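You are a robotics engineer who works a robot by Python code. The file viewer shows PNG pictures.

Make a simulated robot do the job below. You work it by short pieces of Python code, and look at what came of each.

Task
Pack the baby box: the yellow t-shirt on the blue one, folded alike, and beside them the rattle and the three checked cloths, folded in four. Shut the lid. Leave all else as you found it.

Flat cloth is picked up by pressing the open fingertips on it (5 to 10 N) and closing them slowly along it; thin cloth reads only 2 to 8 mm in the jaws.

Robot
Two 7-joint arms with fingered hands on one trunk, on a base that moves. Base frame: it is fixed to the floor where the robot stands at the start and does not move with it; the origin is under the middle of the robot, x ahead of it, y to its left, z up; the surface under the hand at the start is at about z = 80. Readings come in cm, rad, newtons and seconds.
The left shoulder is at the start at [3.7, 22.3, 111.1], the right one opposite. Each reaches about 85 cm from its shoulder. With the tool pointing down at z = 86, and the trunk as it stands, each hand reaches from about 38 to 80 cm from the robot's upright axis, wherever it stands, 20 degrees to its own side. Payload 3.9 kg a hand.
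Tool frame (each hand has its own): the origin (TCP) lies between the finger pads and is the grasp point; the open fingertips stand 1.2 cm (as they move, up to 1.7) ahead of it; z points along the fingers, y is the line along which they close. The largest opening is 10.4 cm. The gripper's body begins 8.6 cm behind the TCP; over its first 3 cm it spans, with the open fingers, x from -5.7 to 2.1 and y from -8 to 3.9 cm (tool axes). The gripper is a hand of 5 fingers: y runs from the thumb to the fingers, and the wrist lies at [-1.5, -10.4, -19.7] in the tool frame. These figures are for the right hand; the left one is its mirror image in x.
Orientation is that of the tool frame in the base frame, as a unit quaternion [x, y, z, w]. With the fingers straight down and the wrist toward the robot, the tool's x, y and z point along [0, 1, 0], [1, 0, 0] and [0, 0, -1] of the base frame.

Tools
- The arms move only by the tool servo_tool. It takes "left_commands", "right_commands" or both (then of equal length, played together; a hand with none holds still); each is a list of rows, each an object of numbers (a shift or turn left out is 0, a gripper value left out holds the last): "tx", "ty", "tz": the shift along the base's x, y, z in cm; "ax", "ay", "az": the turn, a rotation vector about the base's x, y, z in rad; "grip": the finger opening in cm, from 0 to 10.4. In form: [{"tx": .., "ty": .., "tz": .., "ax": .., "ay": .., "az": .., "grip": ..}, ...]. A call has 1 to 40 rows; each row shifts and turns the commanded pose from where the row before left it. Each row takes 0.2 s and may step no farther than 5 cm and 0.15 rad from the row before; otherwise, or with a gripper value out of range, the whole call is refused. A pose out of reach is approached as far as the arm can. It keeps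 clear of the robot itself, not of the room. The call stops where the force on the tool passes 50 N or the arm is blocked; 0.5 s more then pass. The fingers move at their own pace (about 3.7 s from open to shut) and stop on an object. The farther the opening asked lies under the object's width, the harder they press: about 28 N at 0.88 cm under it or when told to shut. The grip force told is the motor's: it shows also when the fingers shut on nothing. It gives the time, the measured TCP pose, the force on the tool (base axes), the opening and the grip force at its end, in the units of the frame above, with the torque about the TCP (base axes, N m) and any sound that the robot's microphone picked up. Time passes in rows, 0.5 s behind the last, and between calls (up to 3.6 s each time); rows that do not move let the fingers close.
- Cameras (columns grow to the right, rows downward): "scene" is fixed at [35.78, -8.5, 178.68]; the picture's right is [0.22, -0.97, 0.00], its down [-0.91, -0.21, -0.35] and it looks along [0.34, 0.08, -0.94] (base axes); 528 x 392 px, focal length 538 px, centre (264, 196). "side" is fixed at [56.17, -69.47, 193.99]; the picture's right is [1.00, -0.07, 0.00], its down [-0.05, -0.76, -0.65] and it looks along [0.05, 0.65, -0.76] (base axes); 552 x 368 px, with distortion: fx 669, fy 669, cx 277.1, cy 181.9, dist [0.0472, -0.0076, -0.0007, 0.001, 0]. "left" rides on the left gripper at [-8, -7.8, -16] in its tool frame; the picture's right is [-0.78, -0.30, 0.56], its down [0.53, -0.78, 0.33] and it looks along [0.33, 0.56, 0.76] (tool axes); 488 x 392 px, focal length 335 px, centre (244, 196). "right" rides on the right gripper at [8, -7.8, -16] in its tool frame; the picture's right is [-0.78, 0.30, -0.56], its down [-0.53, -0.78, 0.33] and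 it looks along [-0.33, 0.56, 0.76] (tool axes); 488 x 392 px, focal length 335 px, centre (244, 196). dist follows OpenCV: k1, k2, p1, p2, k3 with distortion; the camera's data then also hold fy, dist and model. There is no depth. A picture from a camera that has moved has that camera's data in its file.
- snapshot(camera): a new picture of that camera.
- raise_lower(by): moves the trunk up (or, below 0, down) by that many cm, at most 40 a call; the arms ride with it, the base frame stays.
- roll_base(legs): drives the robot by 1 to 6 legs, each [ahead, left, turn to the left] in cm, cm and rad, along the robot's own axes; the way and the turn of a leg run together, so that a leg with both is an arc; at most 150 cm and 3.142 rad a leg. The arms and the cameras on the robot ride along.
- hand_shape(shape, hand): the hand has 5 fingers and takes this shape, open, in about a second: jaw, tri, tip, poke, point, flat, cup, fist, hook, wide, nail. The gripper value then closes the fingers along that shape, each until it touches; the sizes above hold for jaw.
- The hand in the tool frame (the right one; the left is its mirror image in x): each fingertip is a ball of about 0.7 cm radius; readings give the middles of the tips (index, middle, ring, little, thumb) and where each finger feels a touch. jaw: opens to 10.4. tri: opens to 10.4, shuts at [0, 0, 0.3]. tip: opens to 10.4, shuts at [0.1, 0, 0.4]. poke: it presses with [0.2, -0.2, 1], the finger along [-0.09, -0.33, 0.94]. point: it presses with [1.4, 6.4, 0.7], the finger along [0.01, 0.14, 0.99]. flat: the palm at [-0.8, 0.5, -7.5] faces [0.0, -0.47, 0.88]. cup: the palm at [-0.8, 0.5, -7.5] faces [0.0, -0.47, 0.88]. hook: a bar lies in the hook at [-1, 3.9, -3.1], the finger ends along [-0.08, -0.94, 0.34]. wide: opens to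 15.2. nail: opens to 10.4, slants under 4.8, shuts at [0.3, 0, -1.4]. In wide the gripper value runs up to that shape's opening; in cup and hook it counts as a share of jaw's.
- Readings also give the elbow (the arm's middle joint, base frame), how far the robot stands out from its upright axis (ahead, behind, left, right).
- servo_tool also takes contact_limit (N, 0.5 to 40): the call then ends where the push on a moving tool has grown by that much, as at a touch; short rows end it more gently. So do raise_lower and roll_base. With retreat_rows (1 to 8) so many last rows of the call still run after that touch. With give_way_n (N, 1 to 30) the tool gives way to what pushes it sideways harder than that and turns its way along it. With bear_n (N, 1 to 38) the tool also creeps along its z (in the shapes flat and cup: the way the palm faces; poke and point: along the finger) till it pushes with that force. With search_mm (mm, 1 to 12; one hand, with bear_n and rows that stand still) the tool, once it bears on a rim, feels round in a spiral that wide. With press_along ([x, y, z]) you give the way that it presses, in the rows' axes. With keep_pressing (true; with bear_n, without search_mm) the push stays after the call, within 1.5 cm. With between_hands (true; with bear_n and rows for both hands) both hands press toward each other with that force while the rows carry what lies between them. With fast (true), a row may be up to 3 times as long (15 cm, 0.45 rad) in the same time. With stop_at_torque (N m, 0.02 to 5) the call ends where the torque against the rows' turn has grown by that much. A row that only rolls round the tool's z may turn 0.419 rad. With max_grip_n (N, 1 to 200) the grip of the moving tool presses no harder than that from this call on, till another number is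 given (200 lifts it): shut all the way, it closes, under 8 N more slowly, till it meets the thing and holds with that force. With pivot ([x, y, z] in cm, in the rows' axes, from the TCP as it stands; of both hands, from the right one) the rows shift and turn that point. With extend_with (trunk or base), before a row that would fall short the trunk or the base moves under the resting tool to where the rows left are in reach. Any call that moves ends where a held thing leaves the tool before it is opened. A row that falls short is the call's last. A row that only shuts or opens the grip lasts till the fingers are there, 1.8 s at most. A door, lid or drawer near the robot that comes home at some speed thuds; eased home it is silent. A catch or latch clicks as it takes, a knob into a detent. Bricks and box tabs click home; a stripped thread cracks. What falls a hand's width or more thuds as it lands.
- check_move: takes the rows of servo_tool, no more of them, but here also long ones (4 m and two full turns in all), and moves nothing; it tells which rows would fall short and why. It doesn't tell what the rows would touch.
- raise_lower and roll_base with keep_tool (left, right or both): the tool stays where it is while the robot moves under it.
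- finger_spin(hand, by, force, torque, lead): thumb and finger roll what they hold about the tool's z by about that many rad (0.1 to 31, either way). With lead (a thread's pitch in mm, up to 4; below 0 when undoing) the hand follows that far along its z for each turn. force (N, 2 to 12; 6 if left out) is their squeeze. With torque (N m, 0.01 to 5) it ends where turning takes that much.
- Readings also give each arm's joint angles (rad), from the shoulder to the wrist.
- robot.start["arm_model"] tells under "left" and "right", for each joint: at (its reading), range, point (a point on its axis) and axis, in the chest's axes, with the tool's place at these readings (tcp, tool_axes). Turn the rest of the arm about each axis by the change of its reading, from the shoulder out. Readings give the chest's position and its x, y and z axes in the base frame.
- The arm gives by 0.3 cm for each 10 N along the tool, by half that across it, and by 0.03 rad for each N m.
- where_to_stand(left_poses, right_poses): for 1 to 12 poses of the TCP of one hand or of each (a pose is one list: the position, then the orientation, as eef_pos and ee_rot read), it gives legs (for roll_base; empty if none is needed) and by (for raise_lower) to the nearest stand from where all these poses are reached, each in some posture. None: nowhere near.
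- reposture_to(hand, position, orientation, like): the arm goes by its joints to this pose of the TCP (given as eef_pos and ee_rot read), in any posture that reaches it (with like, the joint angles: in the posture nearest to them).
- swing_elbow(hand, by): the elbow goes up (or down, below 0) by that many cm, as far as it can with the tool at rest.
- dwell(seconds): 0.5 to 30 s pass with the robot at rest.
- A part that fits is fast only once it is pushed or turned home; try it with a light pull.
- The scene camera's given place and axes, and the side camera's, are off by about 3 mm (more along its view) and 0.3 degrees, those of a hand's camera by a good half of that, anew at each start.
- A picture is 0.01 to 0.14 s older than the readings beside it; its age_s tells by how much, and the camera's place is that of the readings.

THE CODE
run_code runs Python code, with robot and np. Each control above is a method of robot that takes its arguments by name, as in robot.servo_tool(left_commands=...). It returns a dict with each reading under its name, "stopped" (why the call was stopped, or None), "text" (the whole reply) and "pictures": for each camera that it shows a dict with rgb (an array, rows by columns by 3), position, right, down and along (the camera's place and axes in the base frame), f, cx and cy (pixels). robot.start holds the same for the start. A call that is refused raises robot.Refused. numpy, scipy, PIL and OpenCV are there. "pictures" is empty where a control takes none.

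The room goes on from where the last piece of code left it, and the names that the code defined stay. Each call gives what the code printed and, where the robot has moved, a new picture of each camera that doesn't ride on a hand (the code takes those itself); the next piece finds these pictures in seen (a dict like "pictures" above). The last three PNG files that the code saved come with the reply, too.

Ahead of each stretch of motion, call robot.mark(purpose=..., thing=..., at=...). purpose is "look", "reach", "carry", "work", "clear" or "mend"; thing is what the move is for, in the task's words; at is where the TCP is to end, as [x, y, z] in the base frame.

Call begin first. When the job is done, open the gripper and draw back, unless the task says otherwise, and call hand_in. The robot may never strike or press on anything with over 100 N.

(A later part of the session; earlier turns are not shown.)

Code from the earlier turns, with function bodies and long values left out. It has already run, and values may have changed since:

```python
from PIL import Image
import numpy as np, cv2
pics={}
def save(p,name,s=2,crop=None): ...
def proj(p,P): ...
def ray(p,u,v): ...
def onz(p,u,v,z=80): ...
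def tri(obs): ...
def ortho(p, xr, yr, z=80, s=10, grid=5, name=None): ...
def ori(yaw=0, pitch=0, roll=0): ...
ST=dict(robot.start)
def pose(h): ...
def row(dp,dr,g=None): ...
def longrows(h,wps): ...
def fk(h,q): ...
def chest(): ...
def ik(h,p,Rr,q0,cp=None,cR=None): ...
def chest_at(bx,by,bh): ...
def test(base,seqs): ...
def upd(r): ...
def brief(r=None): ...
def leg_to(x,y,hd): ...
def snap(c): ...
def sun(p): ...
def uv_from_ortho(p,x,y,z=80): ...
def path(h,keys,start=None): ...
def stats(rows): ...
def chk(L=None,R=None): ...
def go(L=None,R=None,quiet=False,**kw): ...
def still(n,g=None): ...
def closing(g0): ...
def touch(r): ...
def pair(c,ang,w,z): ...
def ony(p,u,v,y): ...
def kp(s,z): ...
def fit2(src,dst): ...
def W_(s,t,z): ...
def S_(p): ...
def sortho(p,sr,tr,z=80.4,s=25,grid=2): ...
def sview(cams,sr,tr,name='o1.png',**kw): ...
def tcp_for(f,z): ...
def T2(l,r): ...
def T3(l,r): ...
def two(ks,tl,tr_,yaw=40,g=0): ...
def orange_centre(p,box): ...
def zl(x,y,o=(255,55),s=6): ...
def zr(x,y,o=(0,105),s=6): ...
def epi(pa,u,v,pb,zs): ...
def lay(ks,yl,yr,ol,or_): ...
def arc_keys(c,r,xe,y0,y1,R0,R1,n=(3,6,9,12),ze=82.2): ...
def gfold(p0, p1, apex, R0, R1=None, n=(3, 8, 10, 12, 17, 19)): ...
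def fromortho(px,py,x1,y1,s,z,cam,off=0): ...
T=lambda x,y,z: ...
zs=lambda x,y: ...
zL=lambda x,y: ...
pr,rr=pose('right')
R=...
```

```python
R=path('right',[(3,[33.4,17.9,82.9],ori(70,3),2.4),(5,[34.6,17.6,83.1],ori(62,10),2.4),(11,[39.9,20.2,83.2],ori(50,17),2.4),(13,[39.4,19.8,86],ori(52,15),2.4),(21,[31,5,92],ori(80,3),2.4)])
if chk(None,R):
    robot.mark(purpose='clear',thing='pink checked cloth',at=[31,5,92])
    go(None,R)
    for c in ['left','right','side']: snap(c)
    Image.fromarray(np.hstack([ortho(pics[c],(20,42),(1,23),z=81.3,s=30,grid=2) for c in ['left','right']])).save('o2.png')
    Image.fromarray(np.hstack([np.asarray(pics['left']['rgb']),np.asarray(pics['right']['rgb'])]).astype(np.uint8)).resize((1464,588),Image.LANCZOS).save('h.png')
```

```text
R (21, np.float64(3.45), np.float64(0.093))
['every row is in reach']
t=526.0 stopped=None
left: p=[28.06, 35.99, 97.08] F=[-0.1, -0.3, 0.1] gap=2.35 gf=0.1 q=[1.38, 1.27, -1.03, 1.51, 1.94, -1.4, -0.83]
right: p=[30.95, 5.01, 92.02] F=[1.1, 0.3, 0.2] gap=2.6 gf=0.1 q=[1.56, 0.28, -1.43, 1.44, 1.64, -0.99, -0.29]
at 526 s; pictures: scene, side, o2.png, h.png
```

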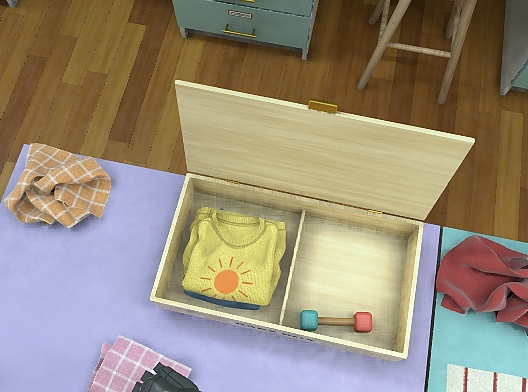

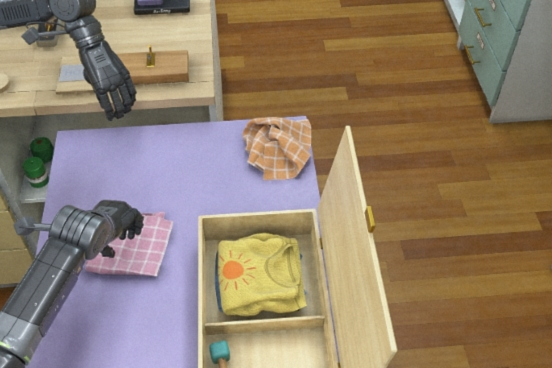

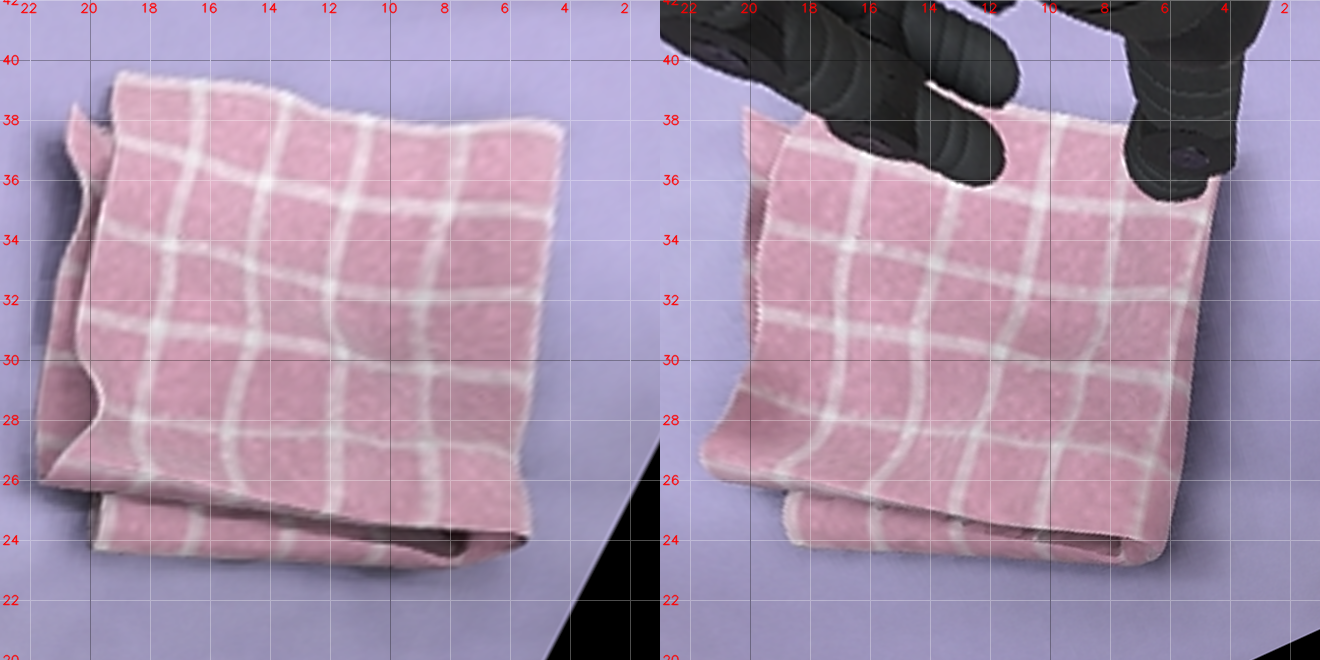

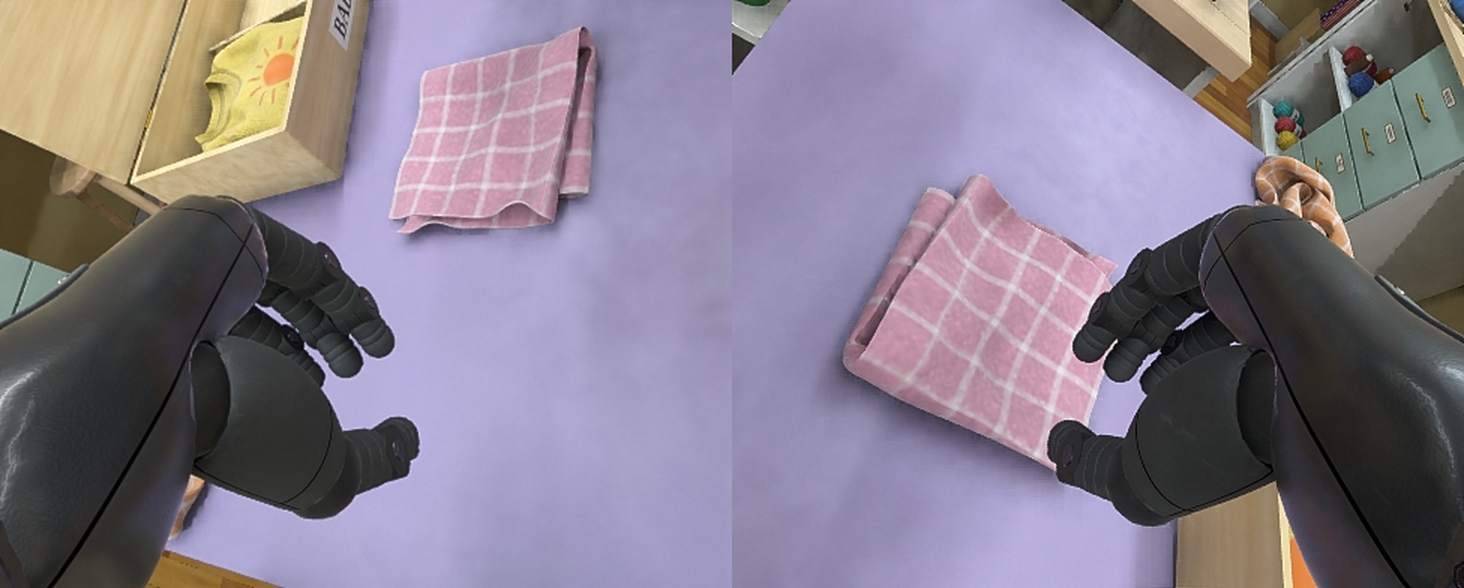

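```python
oR=ori(83,6);G=np.array([30.1,6.5,82.1])
R=path('right',[(3,G+[0,-0.4,4],oR,3.5),(6,G,oR,3.5)])
robot.mark(purpose='reach',thing='pink checked cloth',at=G.round(1).tolist())
go(None,R,quiet=True)
go(None,still(3),bear_n=6,press_along=[0,0,-1])
dv=np.array([0.07,0.6,0])
go(None,[row(dv/5,[0,0,0],g) for g in (3.1,2.7,2.3,1.9,1.5)]+still(3,0),bear_n=6,press_along=[0,0,-1],max_grip_n=15)
pr,rr=pose('right')
robot.mark(purpose='carry',thing='pink checked cloth',at=[60.6,-23,82.6])
R=path('right',[(3,pr+[0,1.5,3.5],rr,0),(8,pr+[0.7,6,12],ori(85,3),0),(12,pr+[1.5,7,22],ori(88,0),0)])
if chk(None,R):
    go(None,R)
    for c in ['left','right','side']: snap(c)
    Image.fromarray(np.hstack([np.asarray(pics['left']['rgb']),np.asarray(pics['right']['rgb'])]).astype(np.uint8)).resize((1464,588),Image.LANCZOS).save('h.png')
    save(pics['side'],'side.png',4,(20,80,240,310))
```

```text
t=528.5 stopped=None
left: p=[28.04, 35.94, 97.1] F=[-0.3, -0.3, 0.4] gap=2.35 gf=0.1 q=[1.38, 1.27, -1.03, 1.51, 1.94, -1.4, -0.83]
right: p=[30.15, 6.53, 81.47] F=[0.9, 0.4, 2.5] gap=3.63 gf=0.0 q=[1.35, 0.26, -1.48, 1.38, 1.57, -0.83, -0.44]
t=530.6 stopped=None
left: p=[28.02, 35.94, 97.09] F=[-0.2, -0.2, 0.2] gap=2.35 gf=0.0 q=[1.38, 1.27, -1.03, 1.5, 1.94, -1.4, -0.83]
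right: p=[30.17, 7.19, 81.29] F=[-0.1, -0.9, 7.8] gap=1.39 gf=15.4 q=[1.34, 0.24, -1.48, 1.36, 1.57, -0.82, -0.45]
R (12, np.float64(2.8), np.float64(0.019))
['every row is in reach']
t=533.5 stopped=None
left: p=[28.03, 35.97, 97.08] F=[-0.4, -0.4, 0.3] gap=2.35 gf=0.1 q=[1.38, 1.27, -1.03, 1.51, 1.94, -1.4, -0.83]
right: p=[31.62, 14.1, 103.01] F=[0.8, 0.8, 0.7] gap=0.73 gf=14.8 q=[1.84, -0.08, -1.49, 0.95, 1.99, -1.16, -0.52]
at 534 s; pictures: scene, side, h.png, side.png
```

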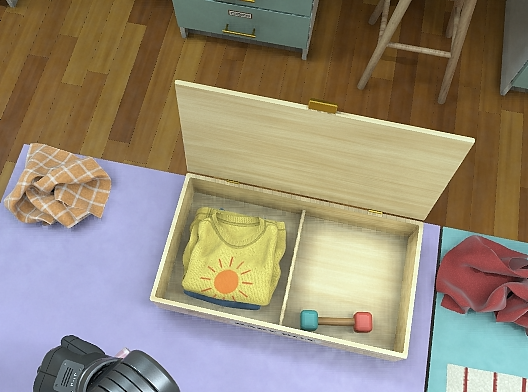

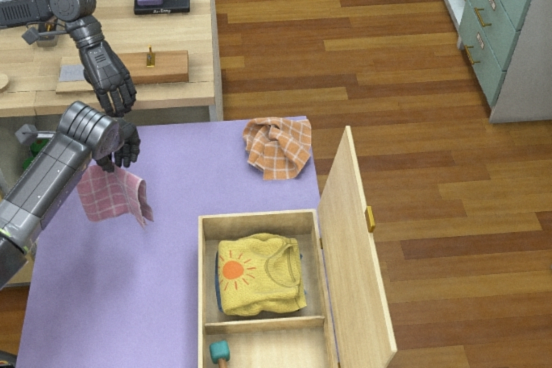

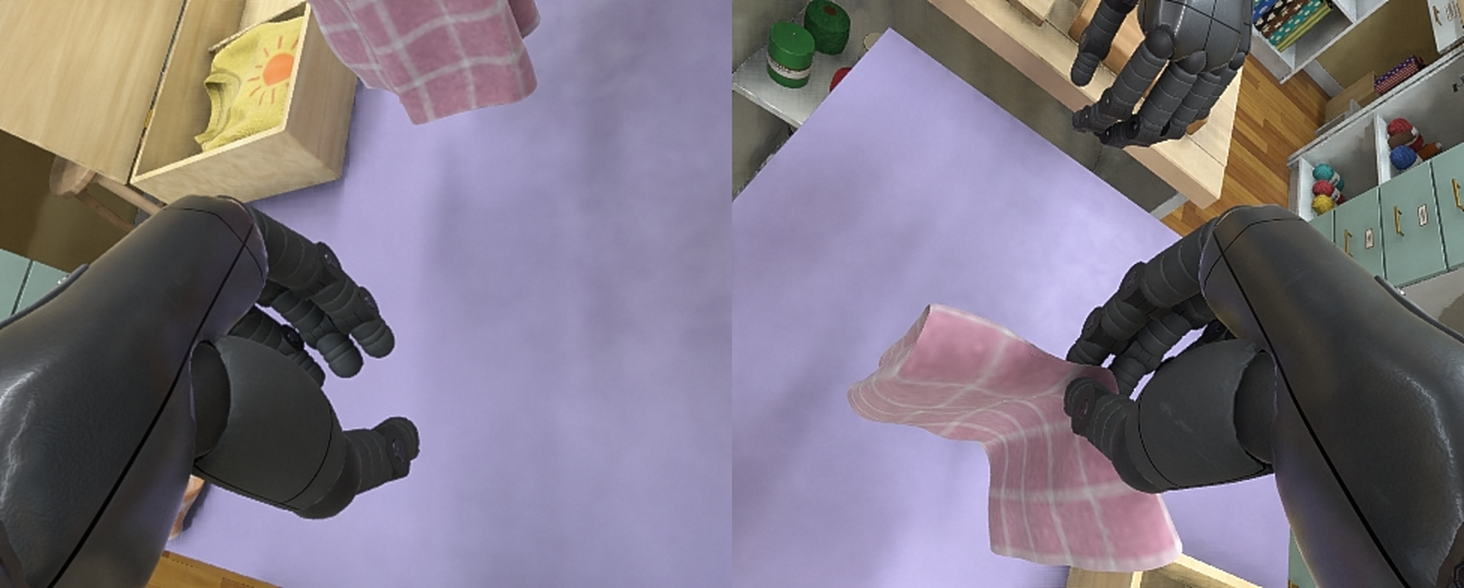

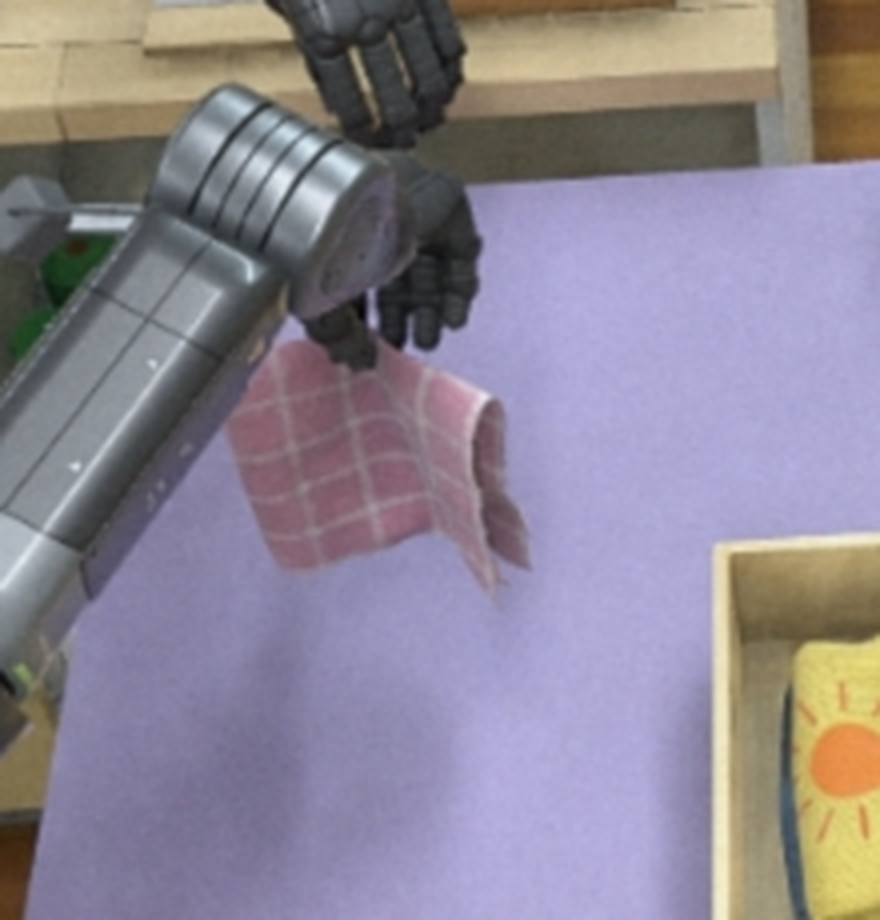

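```python
pr,rr=pose('right')
zs=lambda x,y:(20+x/4,80+y/4);zR=lambda x,y:((x-732)/1.5,y/1.5)
for n,a,b in [('top far',(490,397),(1180,552)),('bot far',(495,597),(992,555)),('bot near',(283,568),(848,395)),('apex',(436,530),(988,443))]:
    X,e=tri([(pics['side'],*zs(*a)),(pics['right'],*zR(*b))]);print(n,(X-pr).round(1),e)
print((onz(pics['right'],*zR(930,305),103.5)-pr).round(1))
for b in [(-2,-8,0.12),(-3,-12,0.15)]:
    cp,cR=chest_at(*b)
    for p in ([61,-24.5,103],[61,-24.5,94],[61,-13,82.5]):
        q,e,er,J=ik('right',p,ori(97,0),np.array(ST['right_joint angles']),cp,cR);print(b,round(e,2),q.round(2),J[3].round(0))
```

```text
top far [ 5.8 -3.9  0.4] [array([-0.7,  1.5]), array([ 4.3, -3.1])]
bot far [  4.1  -5.3 -12.5] [array([-1.1,  1.2]), array([ 3.6, -1.5])]
bot near [ -6.6  -0.5 -15. ] [array([ 0.5, -0.3]), array([-1.6,  0.3])]
apex [  1.3  -0.4 -12.7] [array([ 0.6, -0.8]), array([-2.1,  1. ])]
[-6.6 -0.3  0.5]
(-2, -8, 0.12) 0.0 [ 1.81  0.52 -1.4   0.68  2.1  -1.68 -1.3 ] [ 35. -41. 116.]
(-2, -8, 0.12) 0.0 [ 1.65  0.58 -1.42  0.79  2.09 -1.53 -1.35] [ 35. -42. 111.]
(-2, -8, 0.12) 0.0 [ 1.48  0.35 -1.45  0.72  2.04 -1.28 -1.34] [ 36. -35. 105.]
(-3, -12, 0.15) 0.0 [ 1.81  0.48 -1.4   0.66  2.09 -1.64 -1.26] [ 35. -42. 116.]
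(-3, -12, 0.15) 0.0 [ 1.65  0.54 -1.42  0.78  2.08 -1.49 -1.3 ] [ 35. -44. 111.]
(-3, -12, 0.15) 0.0 [ 1.48  0.27 -1.45  0.61  2.04 -1.27 -1.33] [ 36. -36. 106.]
at 534 s; pictures: none, as the robot has not moved
```

```python
robot.mark(purpose='carry',thing='pink checked cloth',at=[60.9,-12.8,82.8])
R=path('right',[(4,[35,6,105.5],ori(90,0),0),(12,[41.5,-21,105.5],ori(92,0),0)])
L=path('left',[(12,[25,18,101],ori(-45,0),2.4)])
if chk(L,R):
    go(L,R,quiet=True)
    r=upd(robot.roll_base(legs=[leg_to(-3,-12,0.15)]));brief(r);print(ST['robot x, y, heading'])
    R=path('right',[(4,[60.6,-23.3,101],ori(100,0),0),(7,[60.7,-23.5,96.5],ori(100,0),0)])
    if chk(None,R):
        go(None,R)
        for c in ['left','right','scene','side']: snap(c)
        Image.fromarray(np.hstack([np.asarray(pics['left']['rgb']),np.asarray(pics['right']['rgb'])]).astype(np.uint8)).resize((1464,588),Image.LANCZOS).save('h.png')
        save(pics['scene'],'sc.png',5,(270,170,450,360))
```

```text
L (12, np.float64(1.55), np.float64(0.021))
R (12, np.float64(4.24), np.float64(0.01))
['every row is in reach']
t=540.3 stopped=None
left: p=[37.66, 15.51, 101.08] F=[-0.4, 0.0, 0.2] gap=2.35 gf=0.0 q=[1.49, 1.12, -1.05, 2.03, 1.6, -1.3, 0.11]
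right: p=[59.28, -20.76, 105.47] F=[0.4, 0.7, 0.4] gap=0.64 gf=14.9 q=[1.82, 0.42, -1.37, 0.69, 2.09, -1.65, -1.21]
[-3.17, -11.99, 0.141]
R (7, np.float64(1.62), np.float64(0.001))
['every row is in reach']
t=542.5 stopped=None
left: p=[37.69, 15.52, 101.08] F=[-0.3, -0.2, 0.2] gap=2.35 gf=0.0 q=[1.49, 1.12, -1.05, 2.03, 1.6, -1.3, 0.11]
right: p=[60.69, -23.54, 96.47] F=[0.7, 1.1, 1.0] gap=0.64 gf=14.7 q=[1.66, 0.46, -1.35, 0.69, 2.03, -1.58, -1.34]
at 543 s; pictures: scene, side, h.png, sc.png
```

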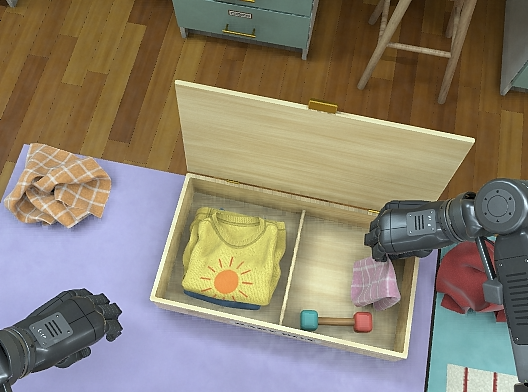

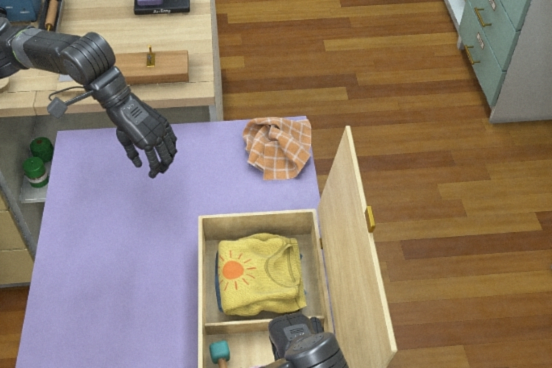

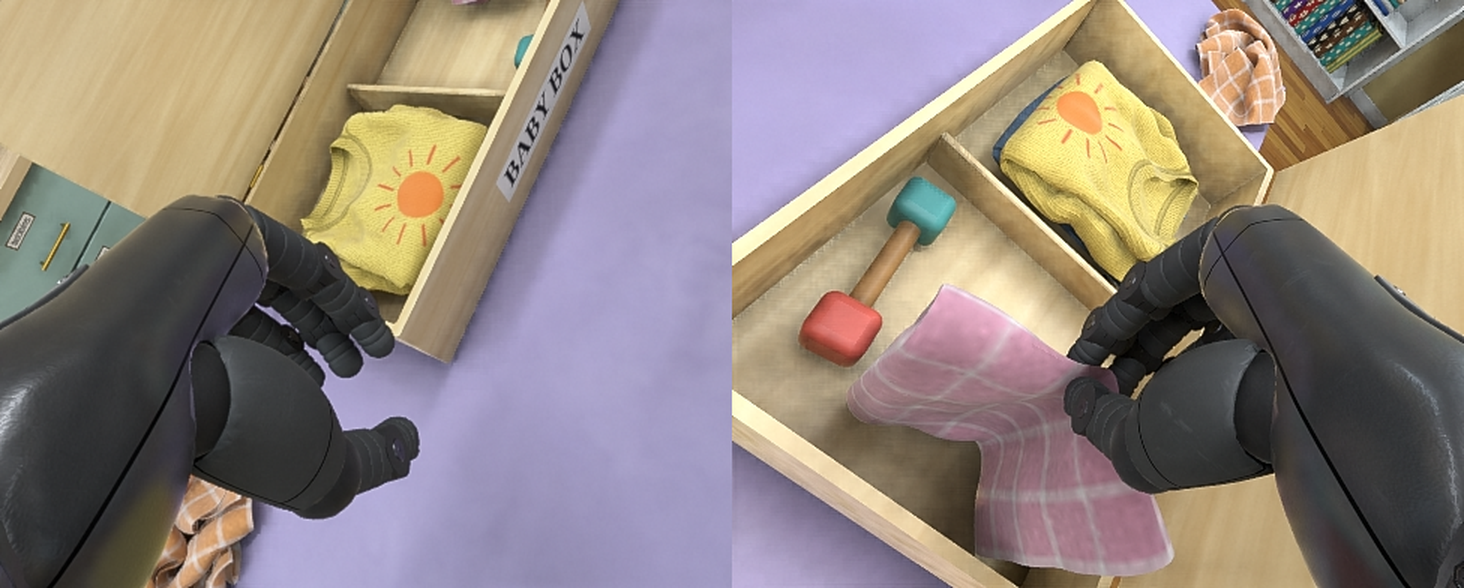

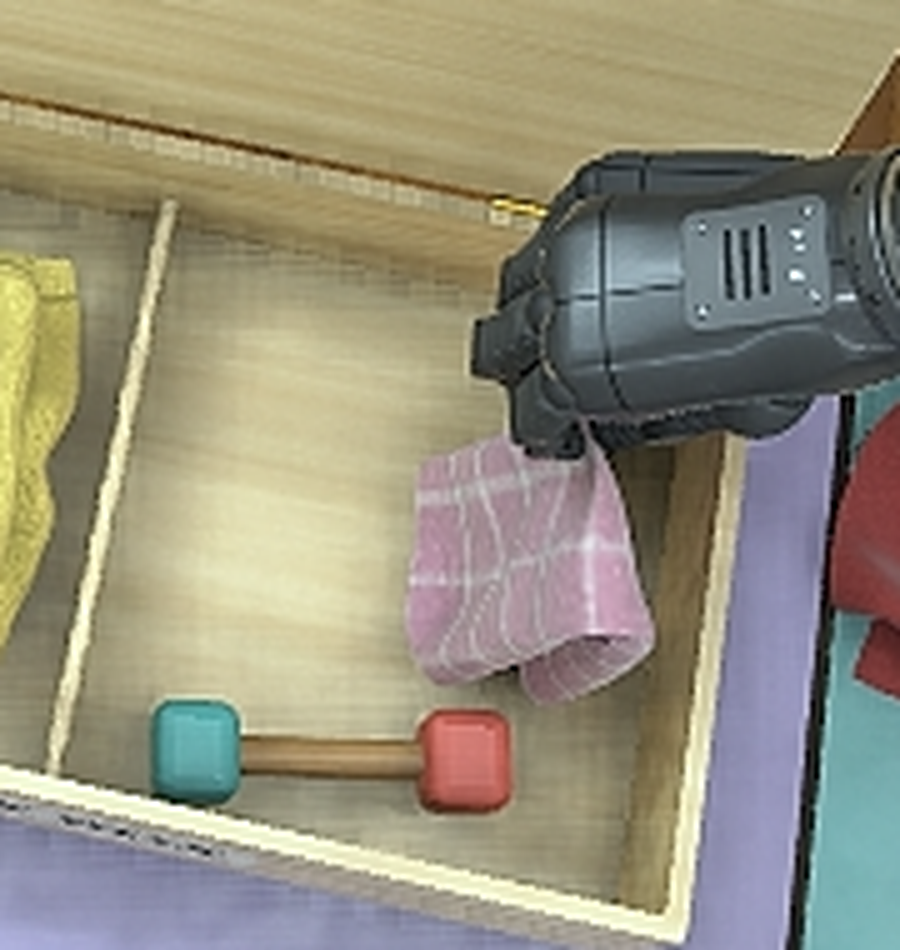

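```python
zc=lambda x,y:(270+x/5,170+y/5)
for n,a in [('thumb leaf near',(535,698)),('finger leaf near',(432,682)),('finger leaf mid',(407,600)),('finger leaf far',(420,465))]:
    print(n,[onz(pics['scene'],*zc(*a),z).round(1).tolist() for z in (82.5,84)])
print(tri([(pics['scene'],*zc(535,698)),(pics['right'],*zR(850,402))]))
print([onz(pics['left'],u,v,z).round(1).tolist() for (u,v) in [(303,1),(320,2)] for z in (82.5,84)])
print([onz(pics['right'],*zR(*a),84).round(1).tolist() for a in [(978,556),(980,443)]])
```

```text
thumb leaf near [[54.1, -24.8, 82.5], [53.8, -24.5, 84.0]]
finger leaf near [[53.9, -21.2, 82.5], [53.6, -21.0, 84.0]]
finger leaf mid [[56.5, -19.8, 82.5], [56.2, -19.6, 84.0]]
finger leaf far [[61.5, -19.4, 82.5], [61.1, -19.3, 84.0]]
(array([ 54.69314481, -25.17621488,  80.01026956]), [array([-0.1, -0.6]), array([-1.3, -0.3])])
[[62.4, -20.7, 82.5], [60.9, -19.2, 84.0], [59.1, -20.2, 82.5], [57.7, -18.7, 84.0]]
[[65.0, -28.4, 84.0], [61.7, -23.7, 84.0]]
at 543 s; pictures: none, as the robot has not moved
```

```python
R=path('right',[(3,[60.3,-21,102],ori(96,3),0),(9,[59.3,-3,103],ori(90,14),0),(11,[59.4,-3.2,100.6],ori(90,14),0),(15,[60,-8.5,97.5],ori(94,12),0),(19,[60.6,-14.5,93],ori(97,6),0),(23,[60.8,-19.5,88.5],ori(97,-2),0)])
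if chk(None,R):
    go(None,R[:17],quiet=True)
    snap('right');snap('scene');save(pics['scene'],'sc0.png',4,(200,170,450,360))
    go(None,R[17:])
    for c in ['left','right','scene','side']: snap(c)
    Image.fromarray(np.hstack([np.asarray(pics['left']['rgb']),np.asarray(pics['right']['rgb'])]).astype(np.uint8)).resize((1464,588),Image.LANCZOS).save('h.png')
    save(pics['scene'],'sc.png',4,(200,170,450,360))
```

```text
R (23, np.float64(4.17), np.float64(0.036))
['every row is in reach']
t=549.8 stopped=None
left: p=[37.69, 15.52, 101.08] F=[-0.1, -0.3, 0.1] gap=2.35 gf=0.1 q=[1.49, 1.12, -1.05, 2.03, 1.6, -1.3, 0.11]
right: p=[60.76, -19.44, 88.45] F=[0.5, 1.6, 0.2] gap=0.64 gf=14.9 q=[1.56, 0.42, -1.42, 0.75, 2.0, -1.38, -1.28]
at 550 s; pictures: scene, side, sc0.png, h.png, sc.png
```

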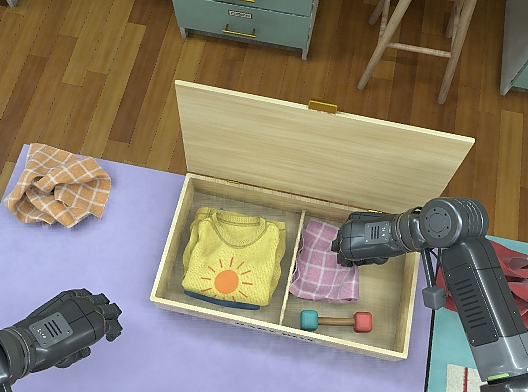

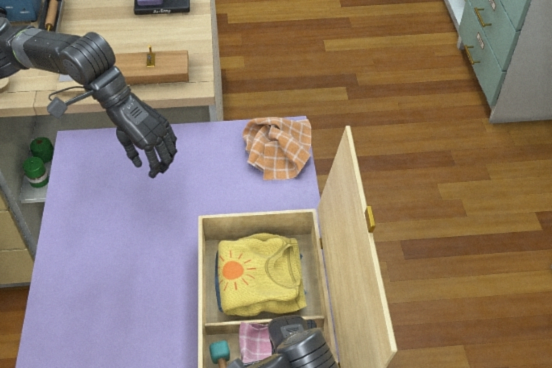

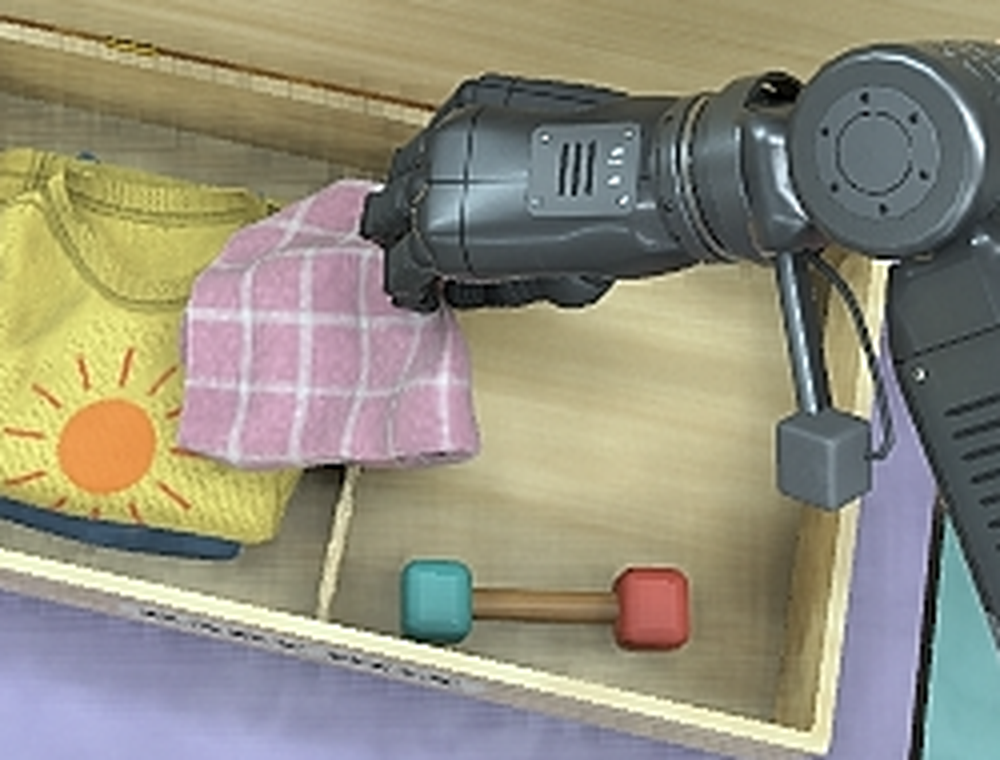

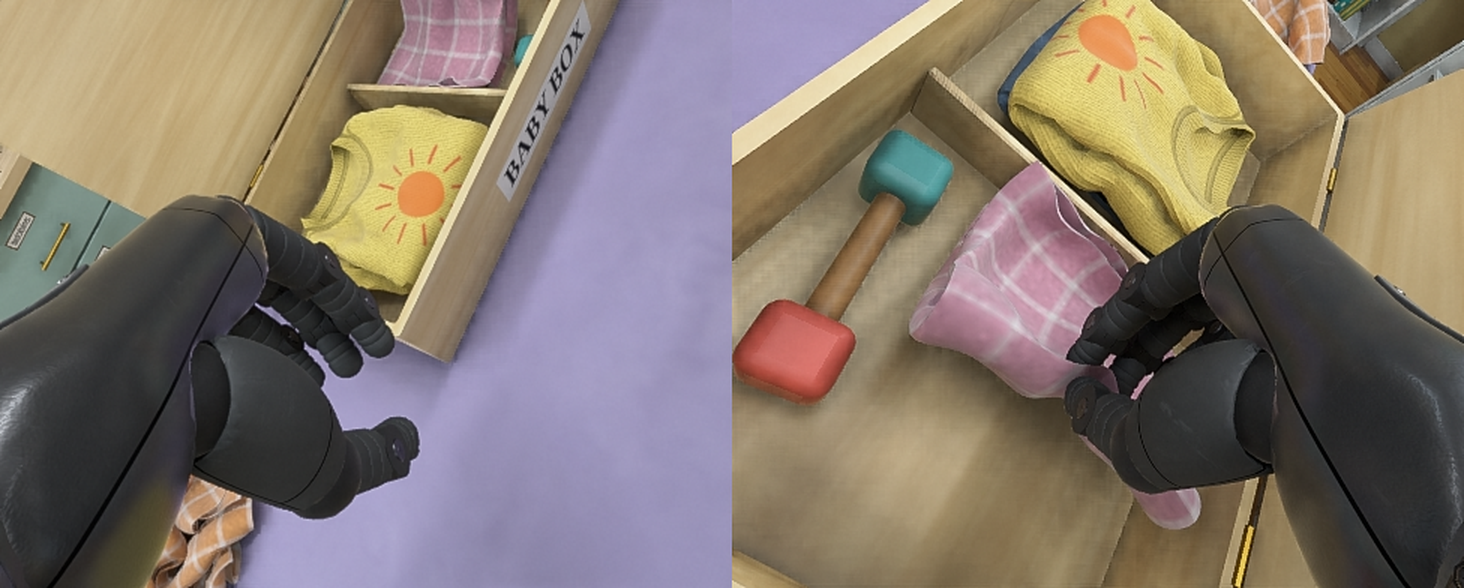

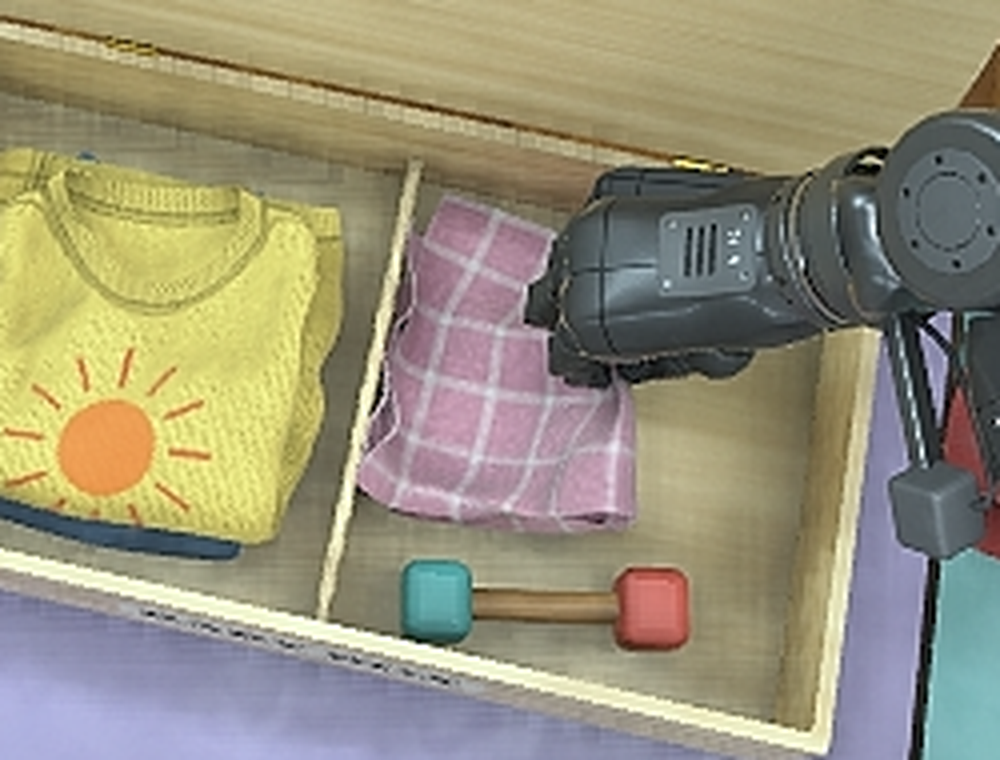

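```python
R=path('right',[(4,[60.7,-23.2,85.3],ori(95,-10),0),(7,[60.6,-24.3,82.9],ori(93,-13),0)])
go(None,R,contact_limit=4)
pr,rr=pose('right')
robot.mark(purpose='clear',thing='pink checked cloth',at=[52,-21,97])
R=path('right',[(3,pr+[0,0,0.3],rr,2.4),(6,pr+[0,0.3,3.5],rr,2.4),(10,[58,-23,93],ori(85,-5),2.4),(14,[51,-22,97],ori(65,0),2.4)])
go(None,R)
for c in ['left','right','scene','side']: snap(c)
save(pics['right'],'r.png',2);save(pics['scene'],'sc.png',4,(200,170,450,360))
```

```text
t=553.9 stopped=None
left: p=[37.67, 15.54, 101.07] F=[-0.3, -0.3, 0.4] gap=2.35 gf=0.1 q=[1.49, 1.12, -1.05, 2.03, 1.6, -1.3, 0.11]
right: p=[60.63, -24.3, 83.01] F=[1.0, 1.1, 2.2] gap=0.64 gf=14.9 q=[1.51, 0.47, -1.5, 0.81, 1.86, -1.32, -1.2]
t=558.0 stopped=None
left: p=[37.75, 15.5, 101.07] F=[0.0, -0.4, 0.1] gap=2.35 gf=0.0 q=[1.49, 1.12, -1.05, 2.02, 1.6, -1.3, 0.11]
right: p=[51.03, -22.06, 96.94] F=[0.5, 0.4, 0.5] gap=2.16 gf=0.0 q=[1.73, 0.91, -1.51, 1.7, 1.77, -1.04, -0.23]
at 558 s; pictures: scene, side, r.png, sc.png
```

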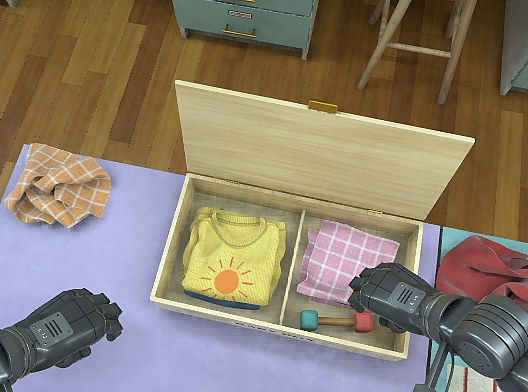

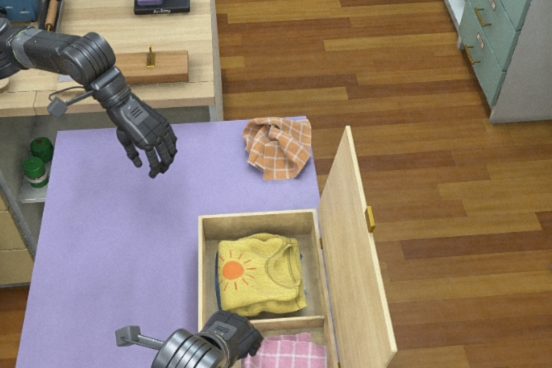

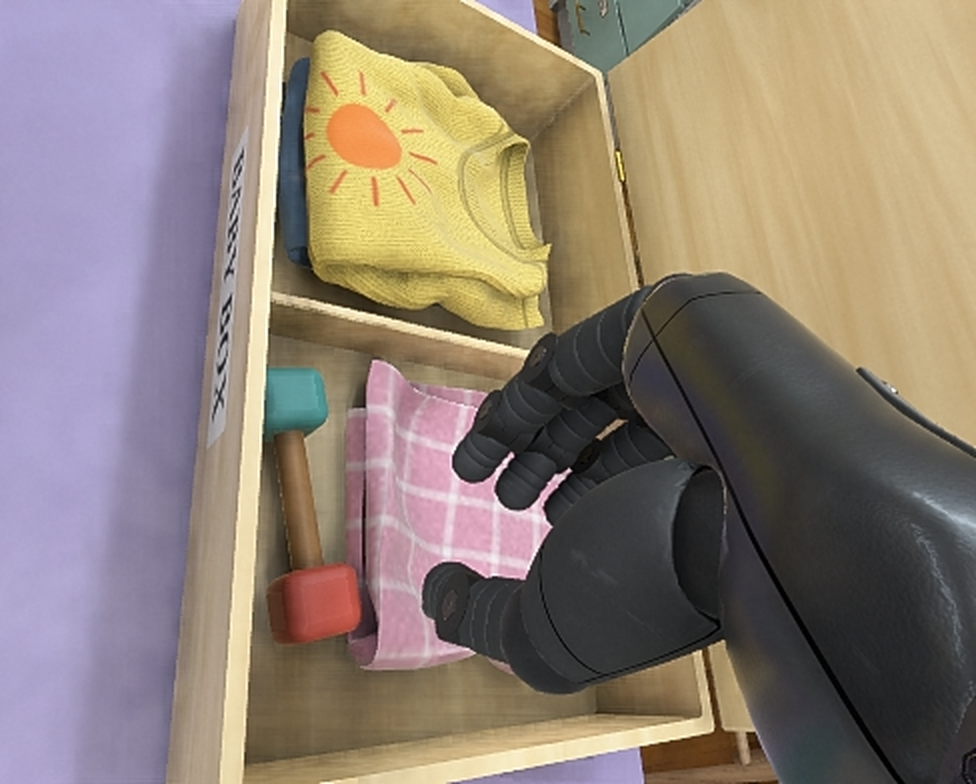

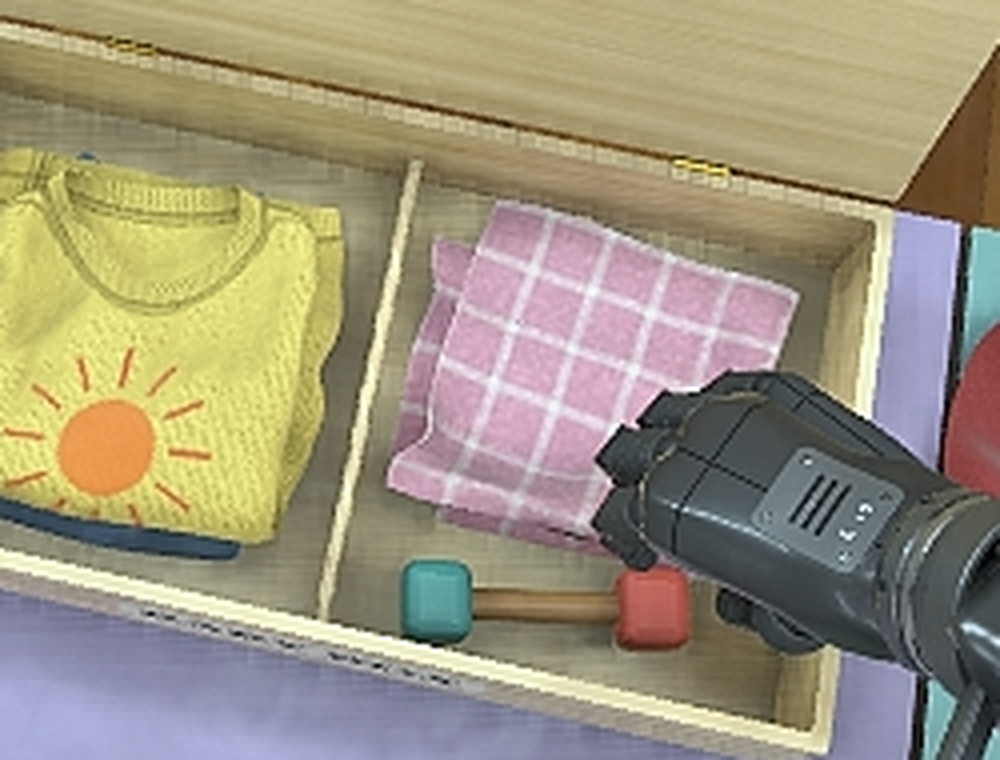

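```python
brief()
for c in ['scene','side','right']:
    p=snap(c); save(p,c+'.png',2)
```

```text
t=558.0 stopped=None
left: p=[37.75, 15.5, 101.07] F=[0.0, -0.4, 0.1] gap=2.35 gf=0.0 q=[1.49, 1.12, -1.05, 2.02, 1.6, -1.3, 0.11]
right: p=[51.03, -22.06, 96.94] F=[0.5, 0.4, 0.5] gap=2.16 gf=0.0 q=[1.73, 0.91, -1.51, 1.7, 1.77, -1.04, -0.23]
at 558 s; pictures: scene.png, side.png, right.png
```

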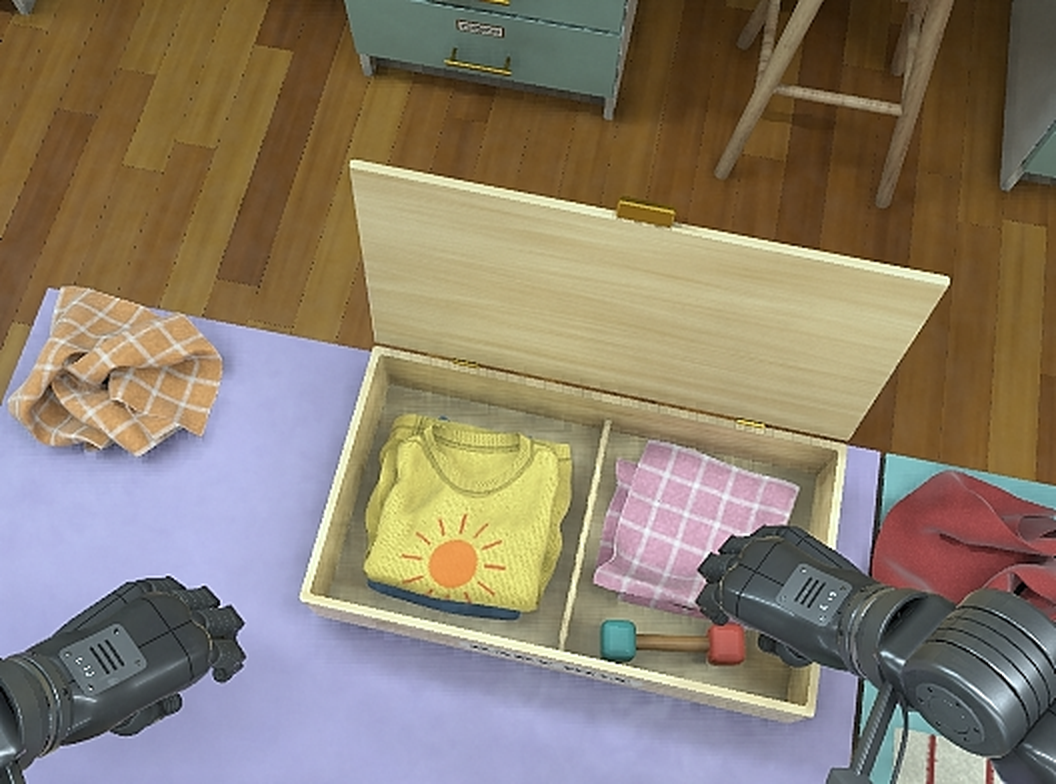

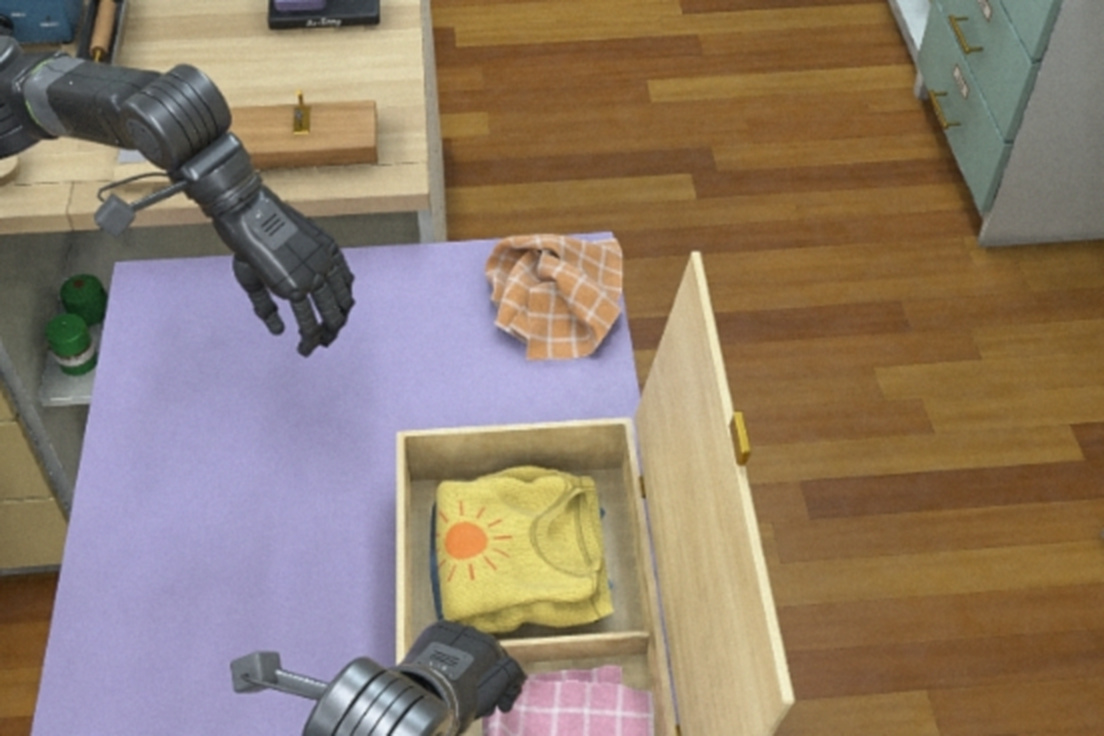

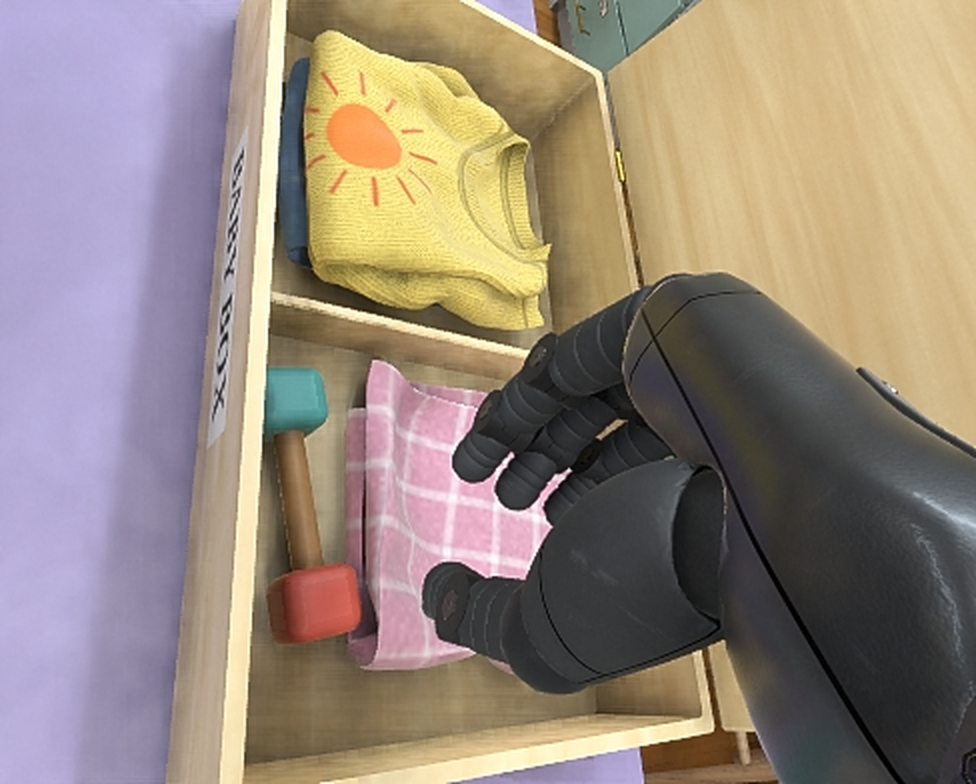

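```python
robot.mark(purpose="reach",thing="green checked cloth",at=[22,-15,81])
r=upd(robot.roll_base(legs=[leg_to(-19,-4,0)]));brief(r);print(ST['robot x, y, heading'])
g1=snap('right');g2=snap('left');g3=snap('scene')
save(g1,'a.png',2);save(g2,'b.png',2)
ortho(g1,(10,42),(-40,-5),80.5,24,5,'c.png')
```

```text
t=560.1 stopped=None
left: p=[25.61, 17.22, 101.07] F=[-0.4, -0.5, 0.4] gap=2.35 gf=0.2 q=[1.49, 1.12, -1.05, 2.02, 1.6, -1.3, 0.11]
right: p=[33.49, -21.78, 96.98] F=[0.8, 0.6, 0.3] gap=2.16 gf=0.2 q=[1.73, 0.91, -1.51, 1.69, 1.77, -1.04, -0.23]
[-19.05, -4.48, 0.0]
at 560 s; pictures: scene, side, a.png, b.png, c.png
```

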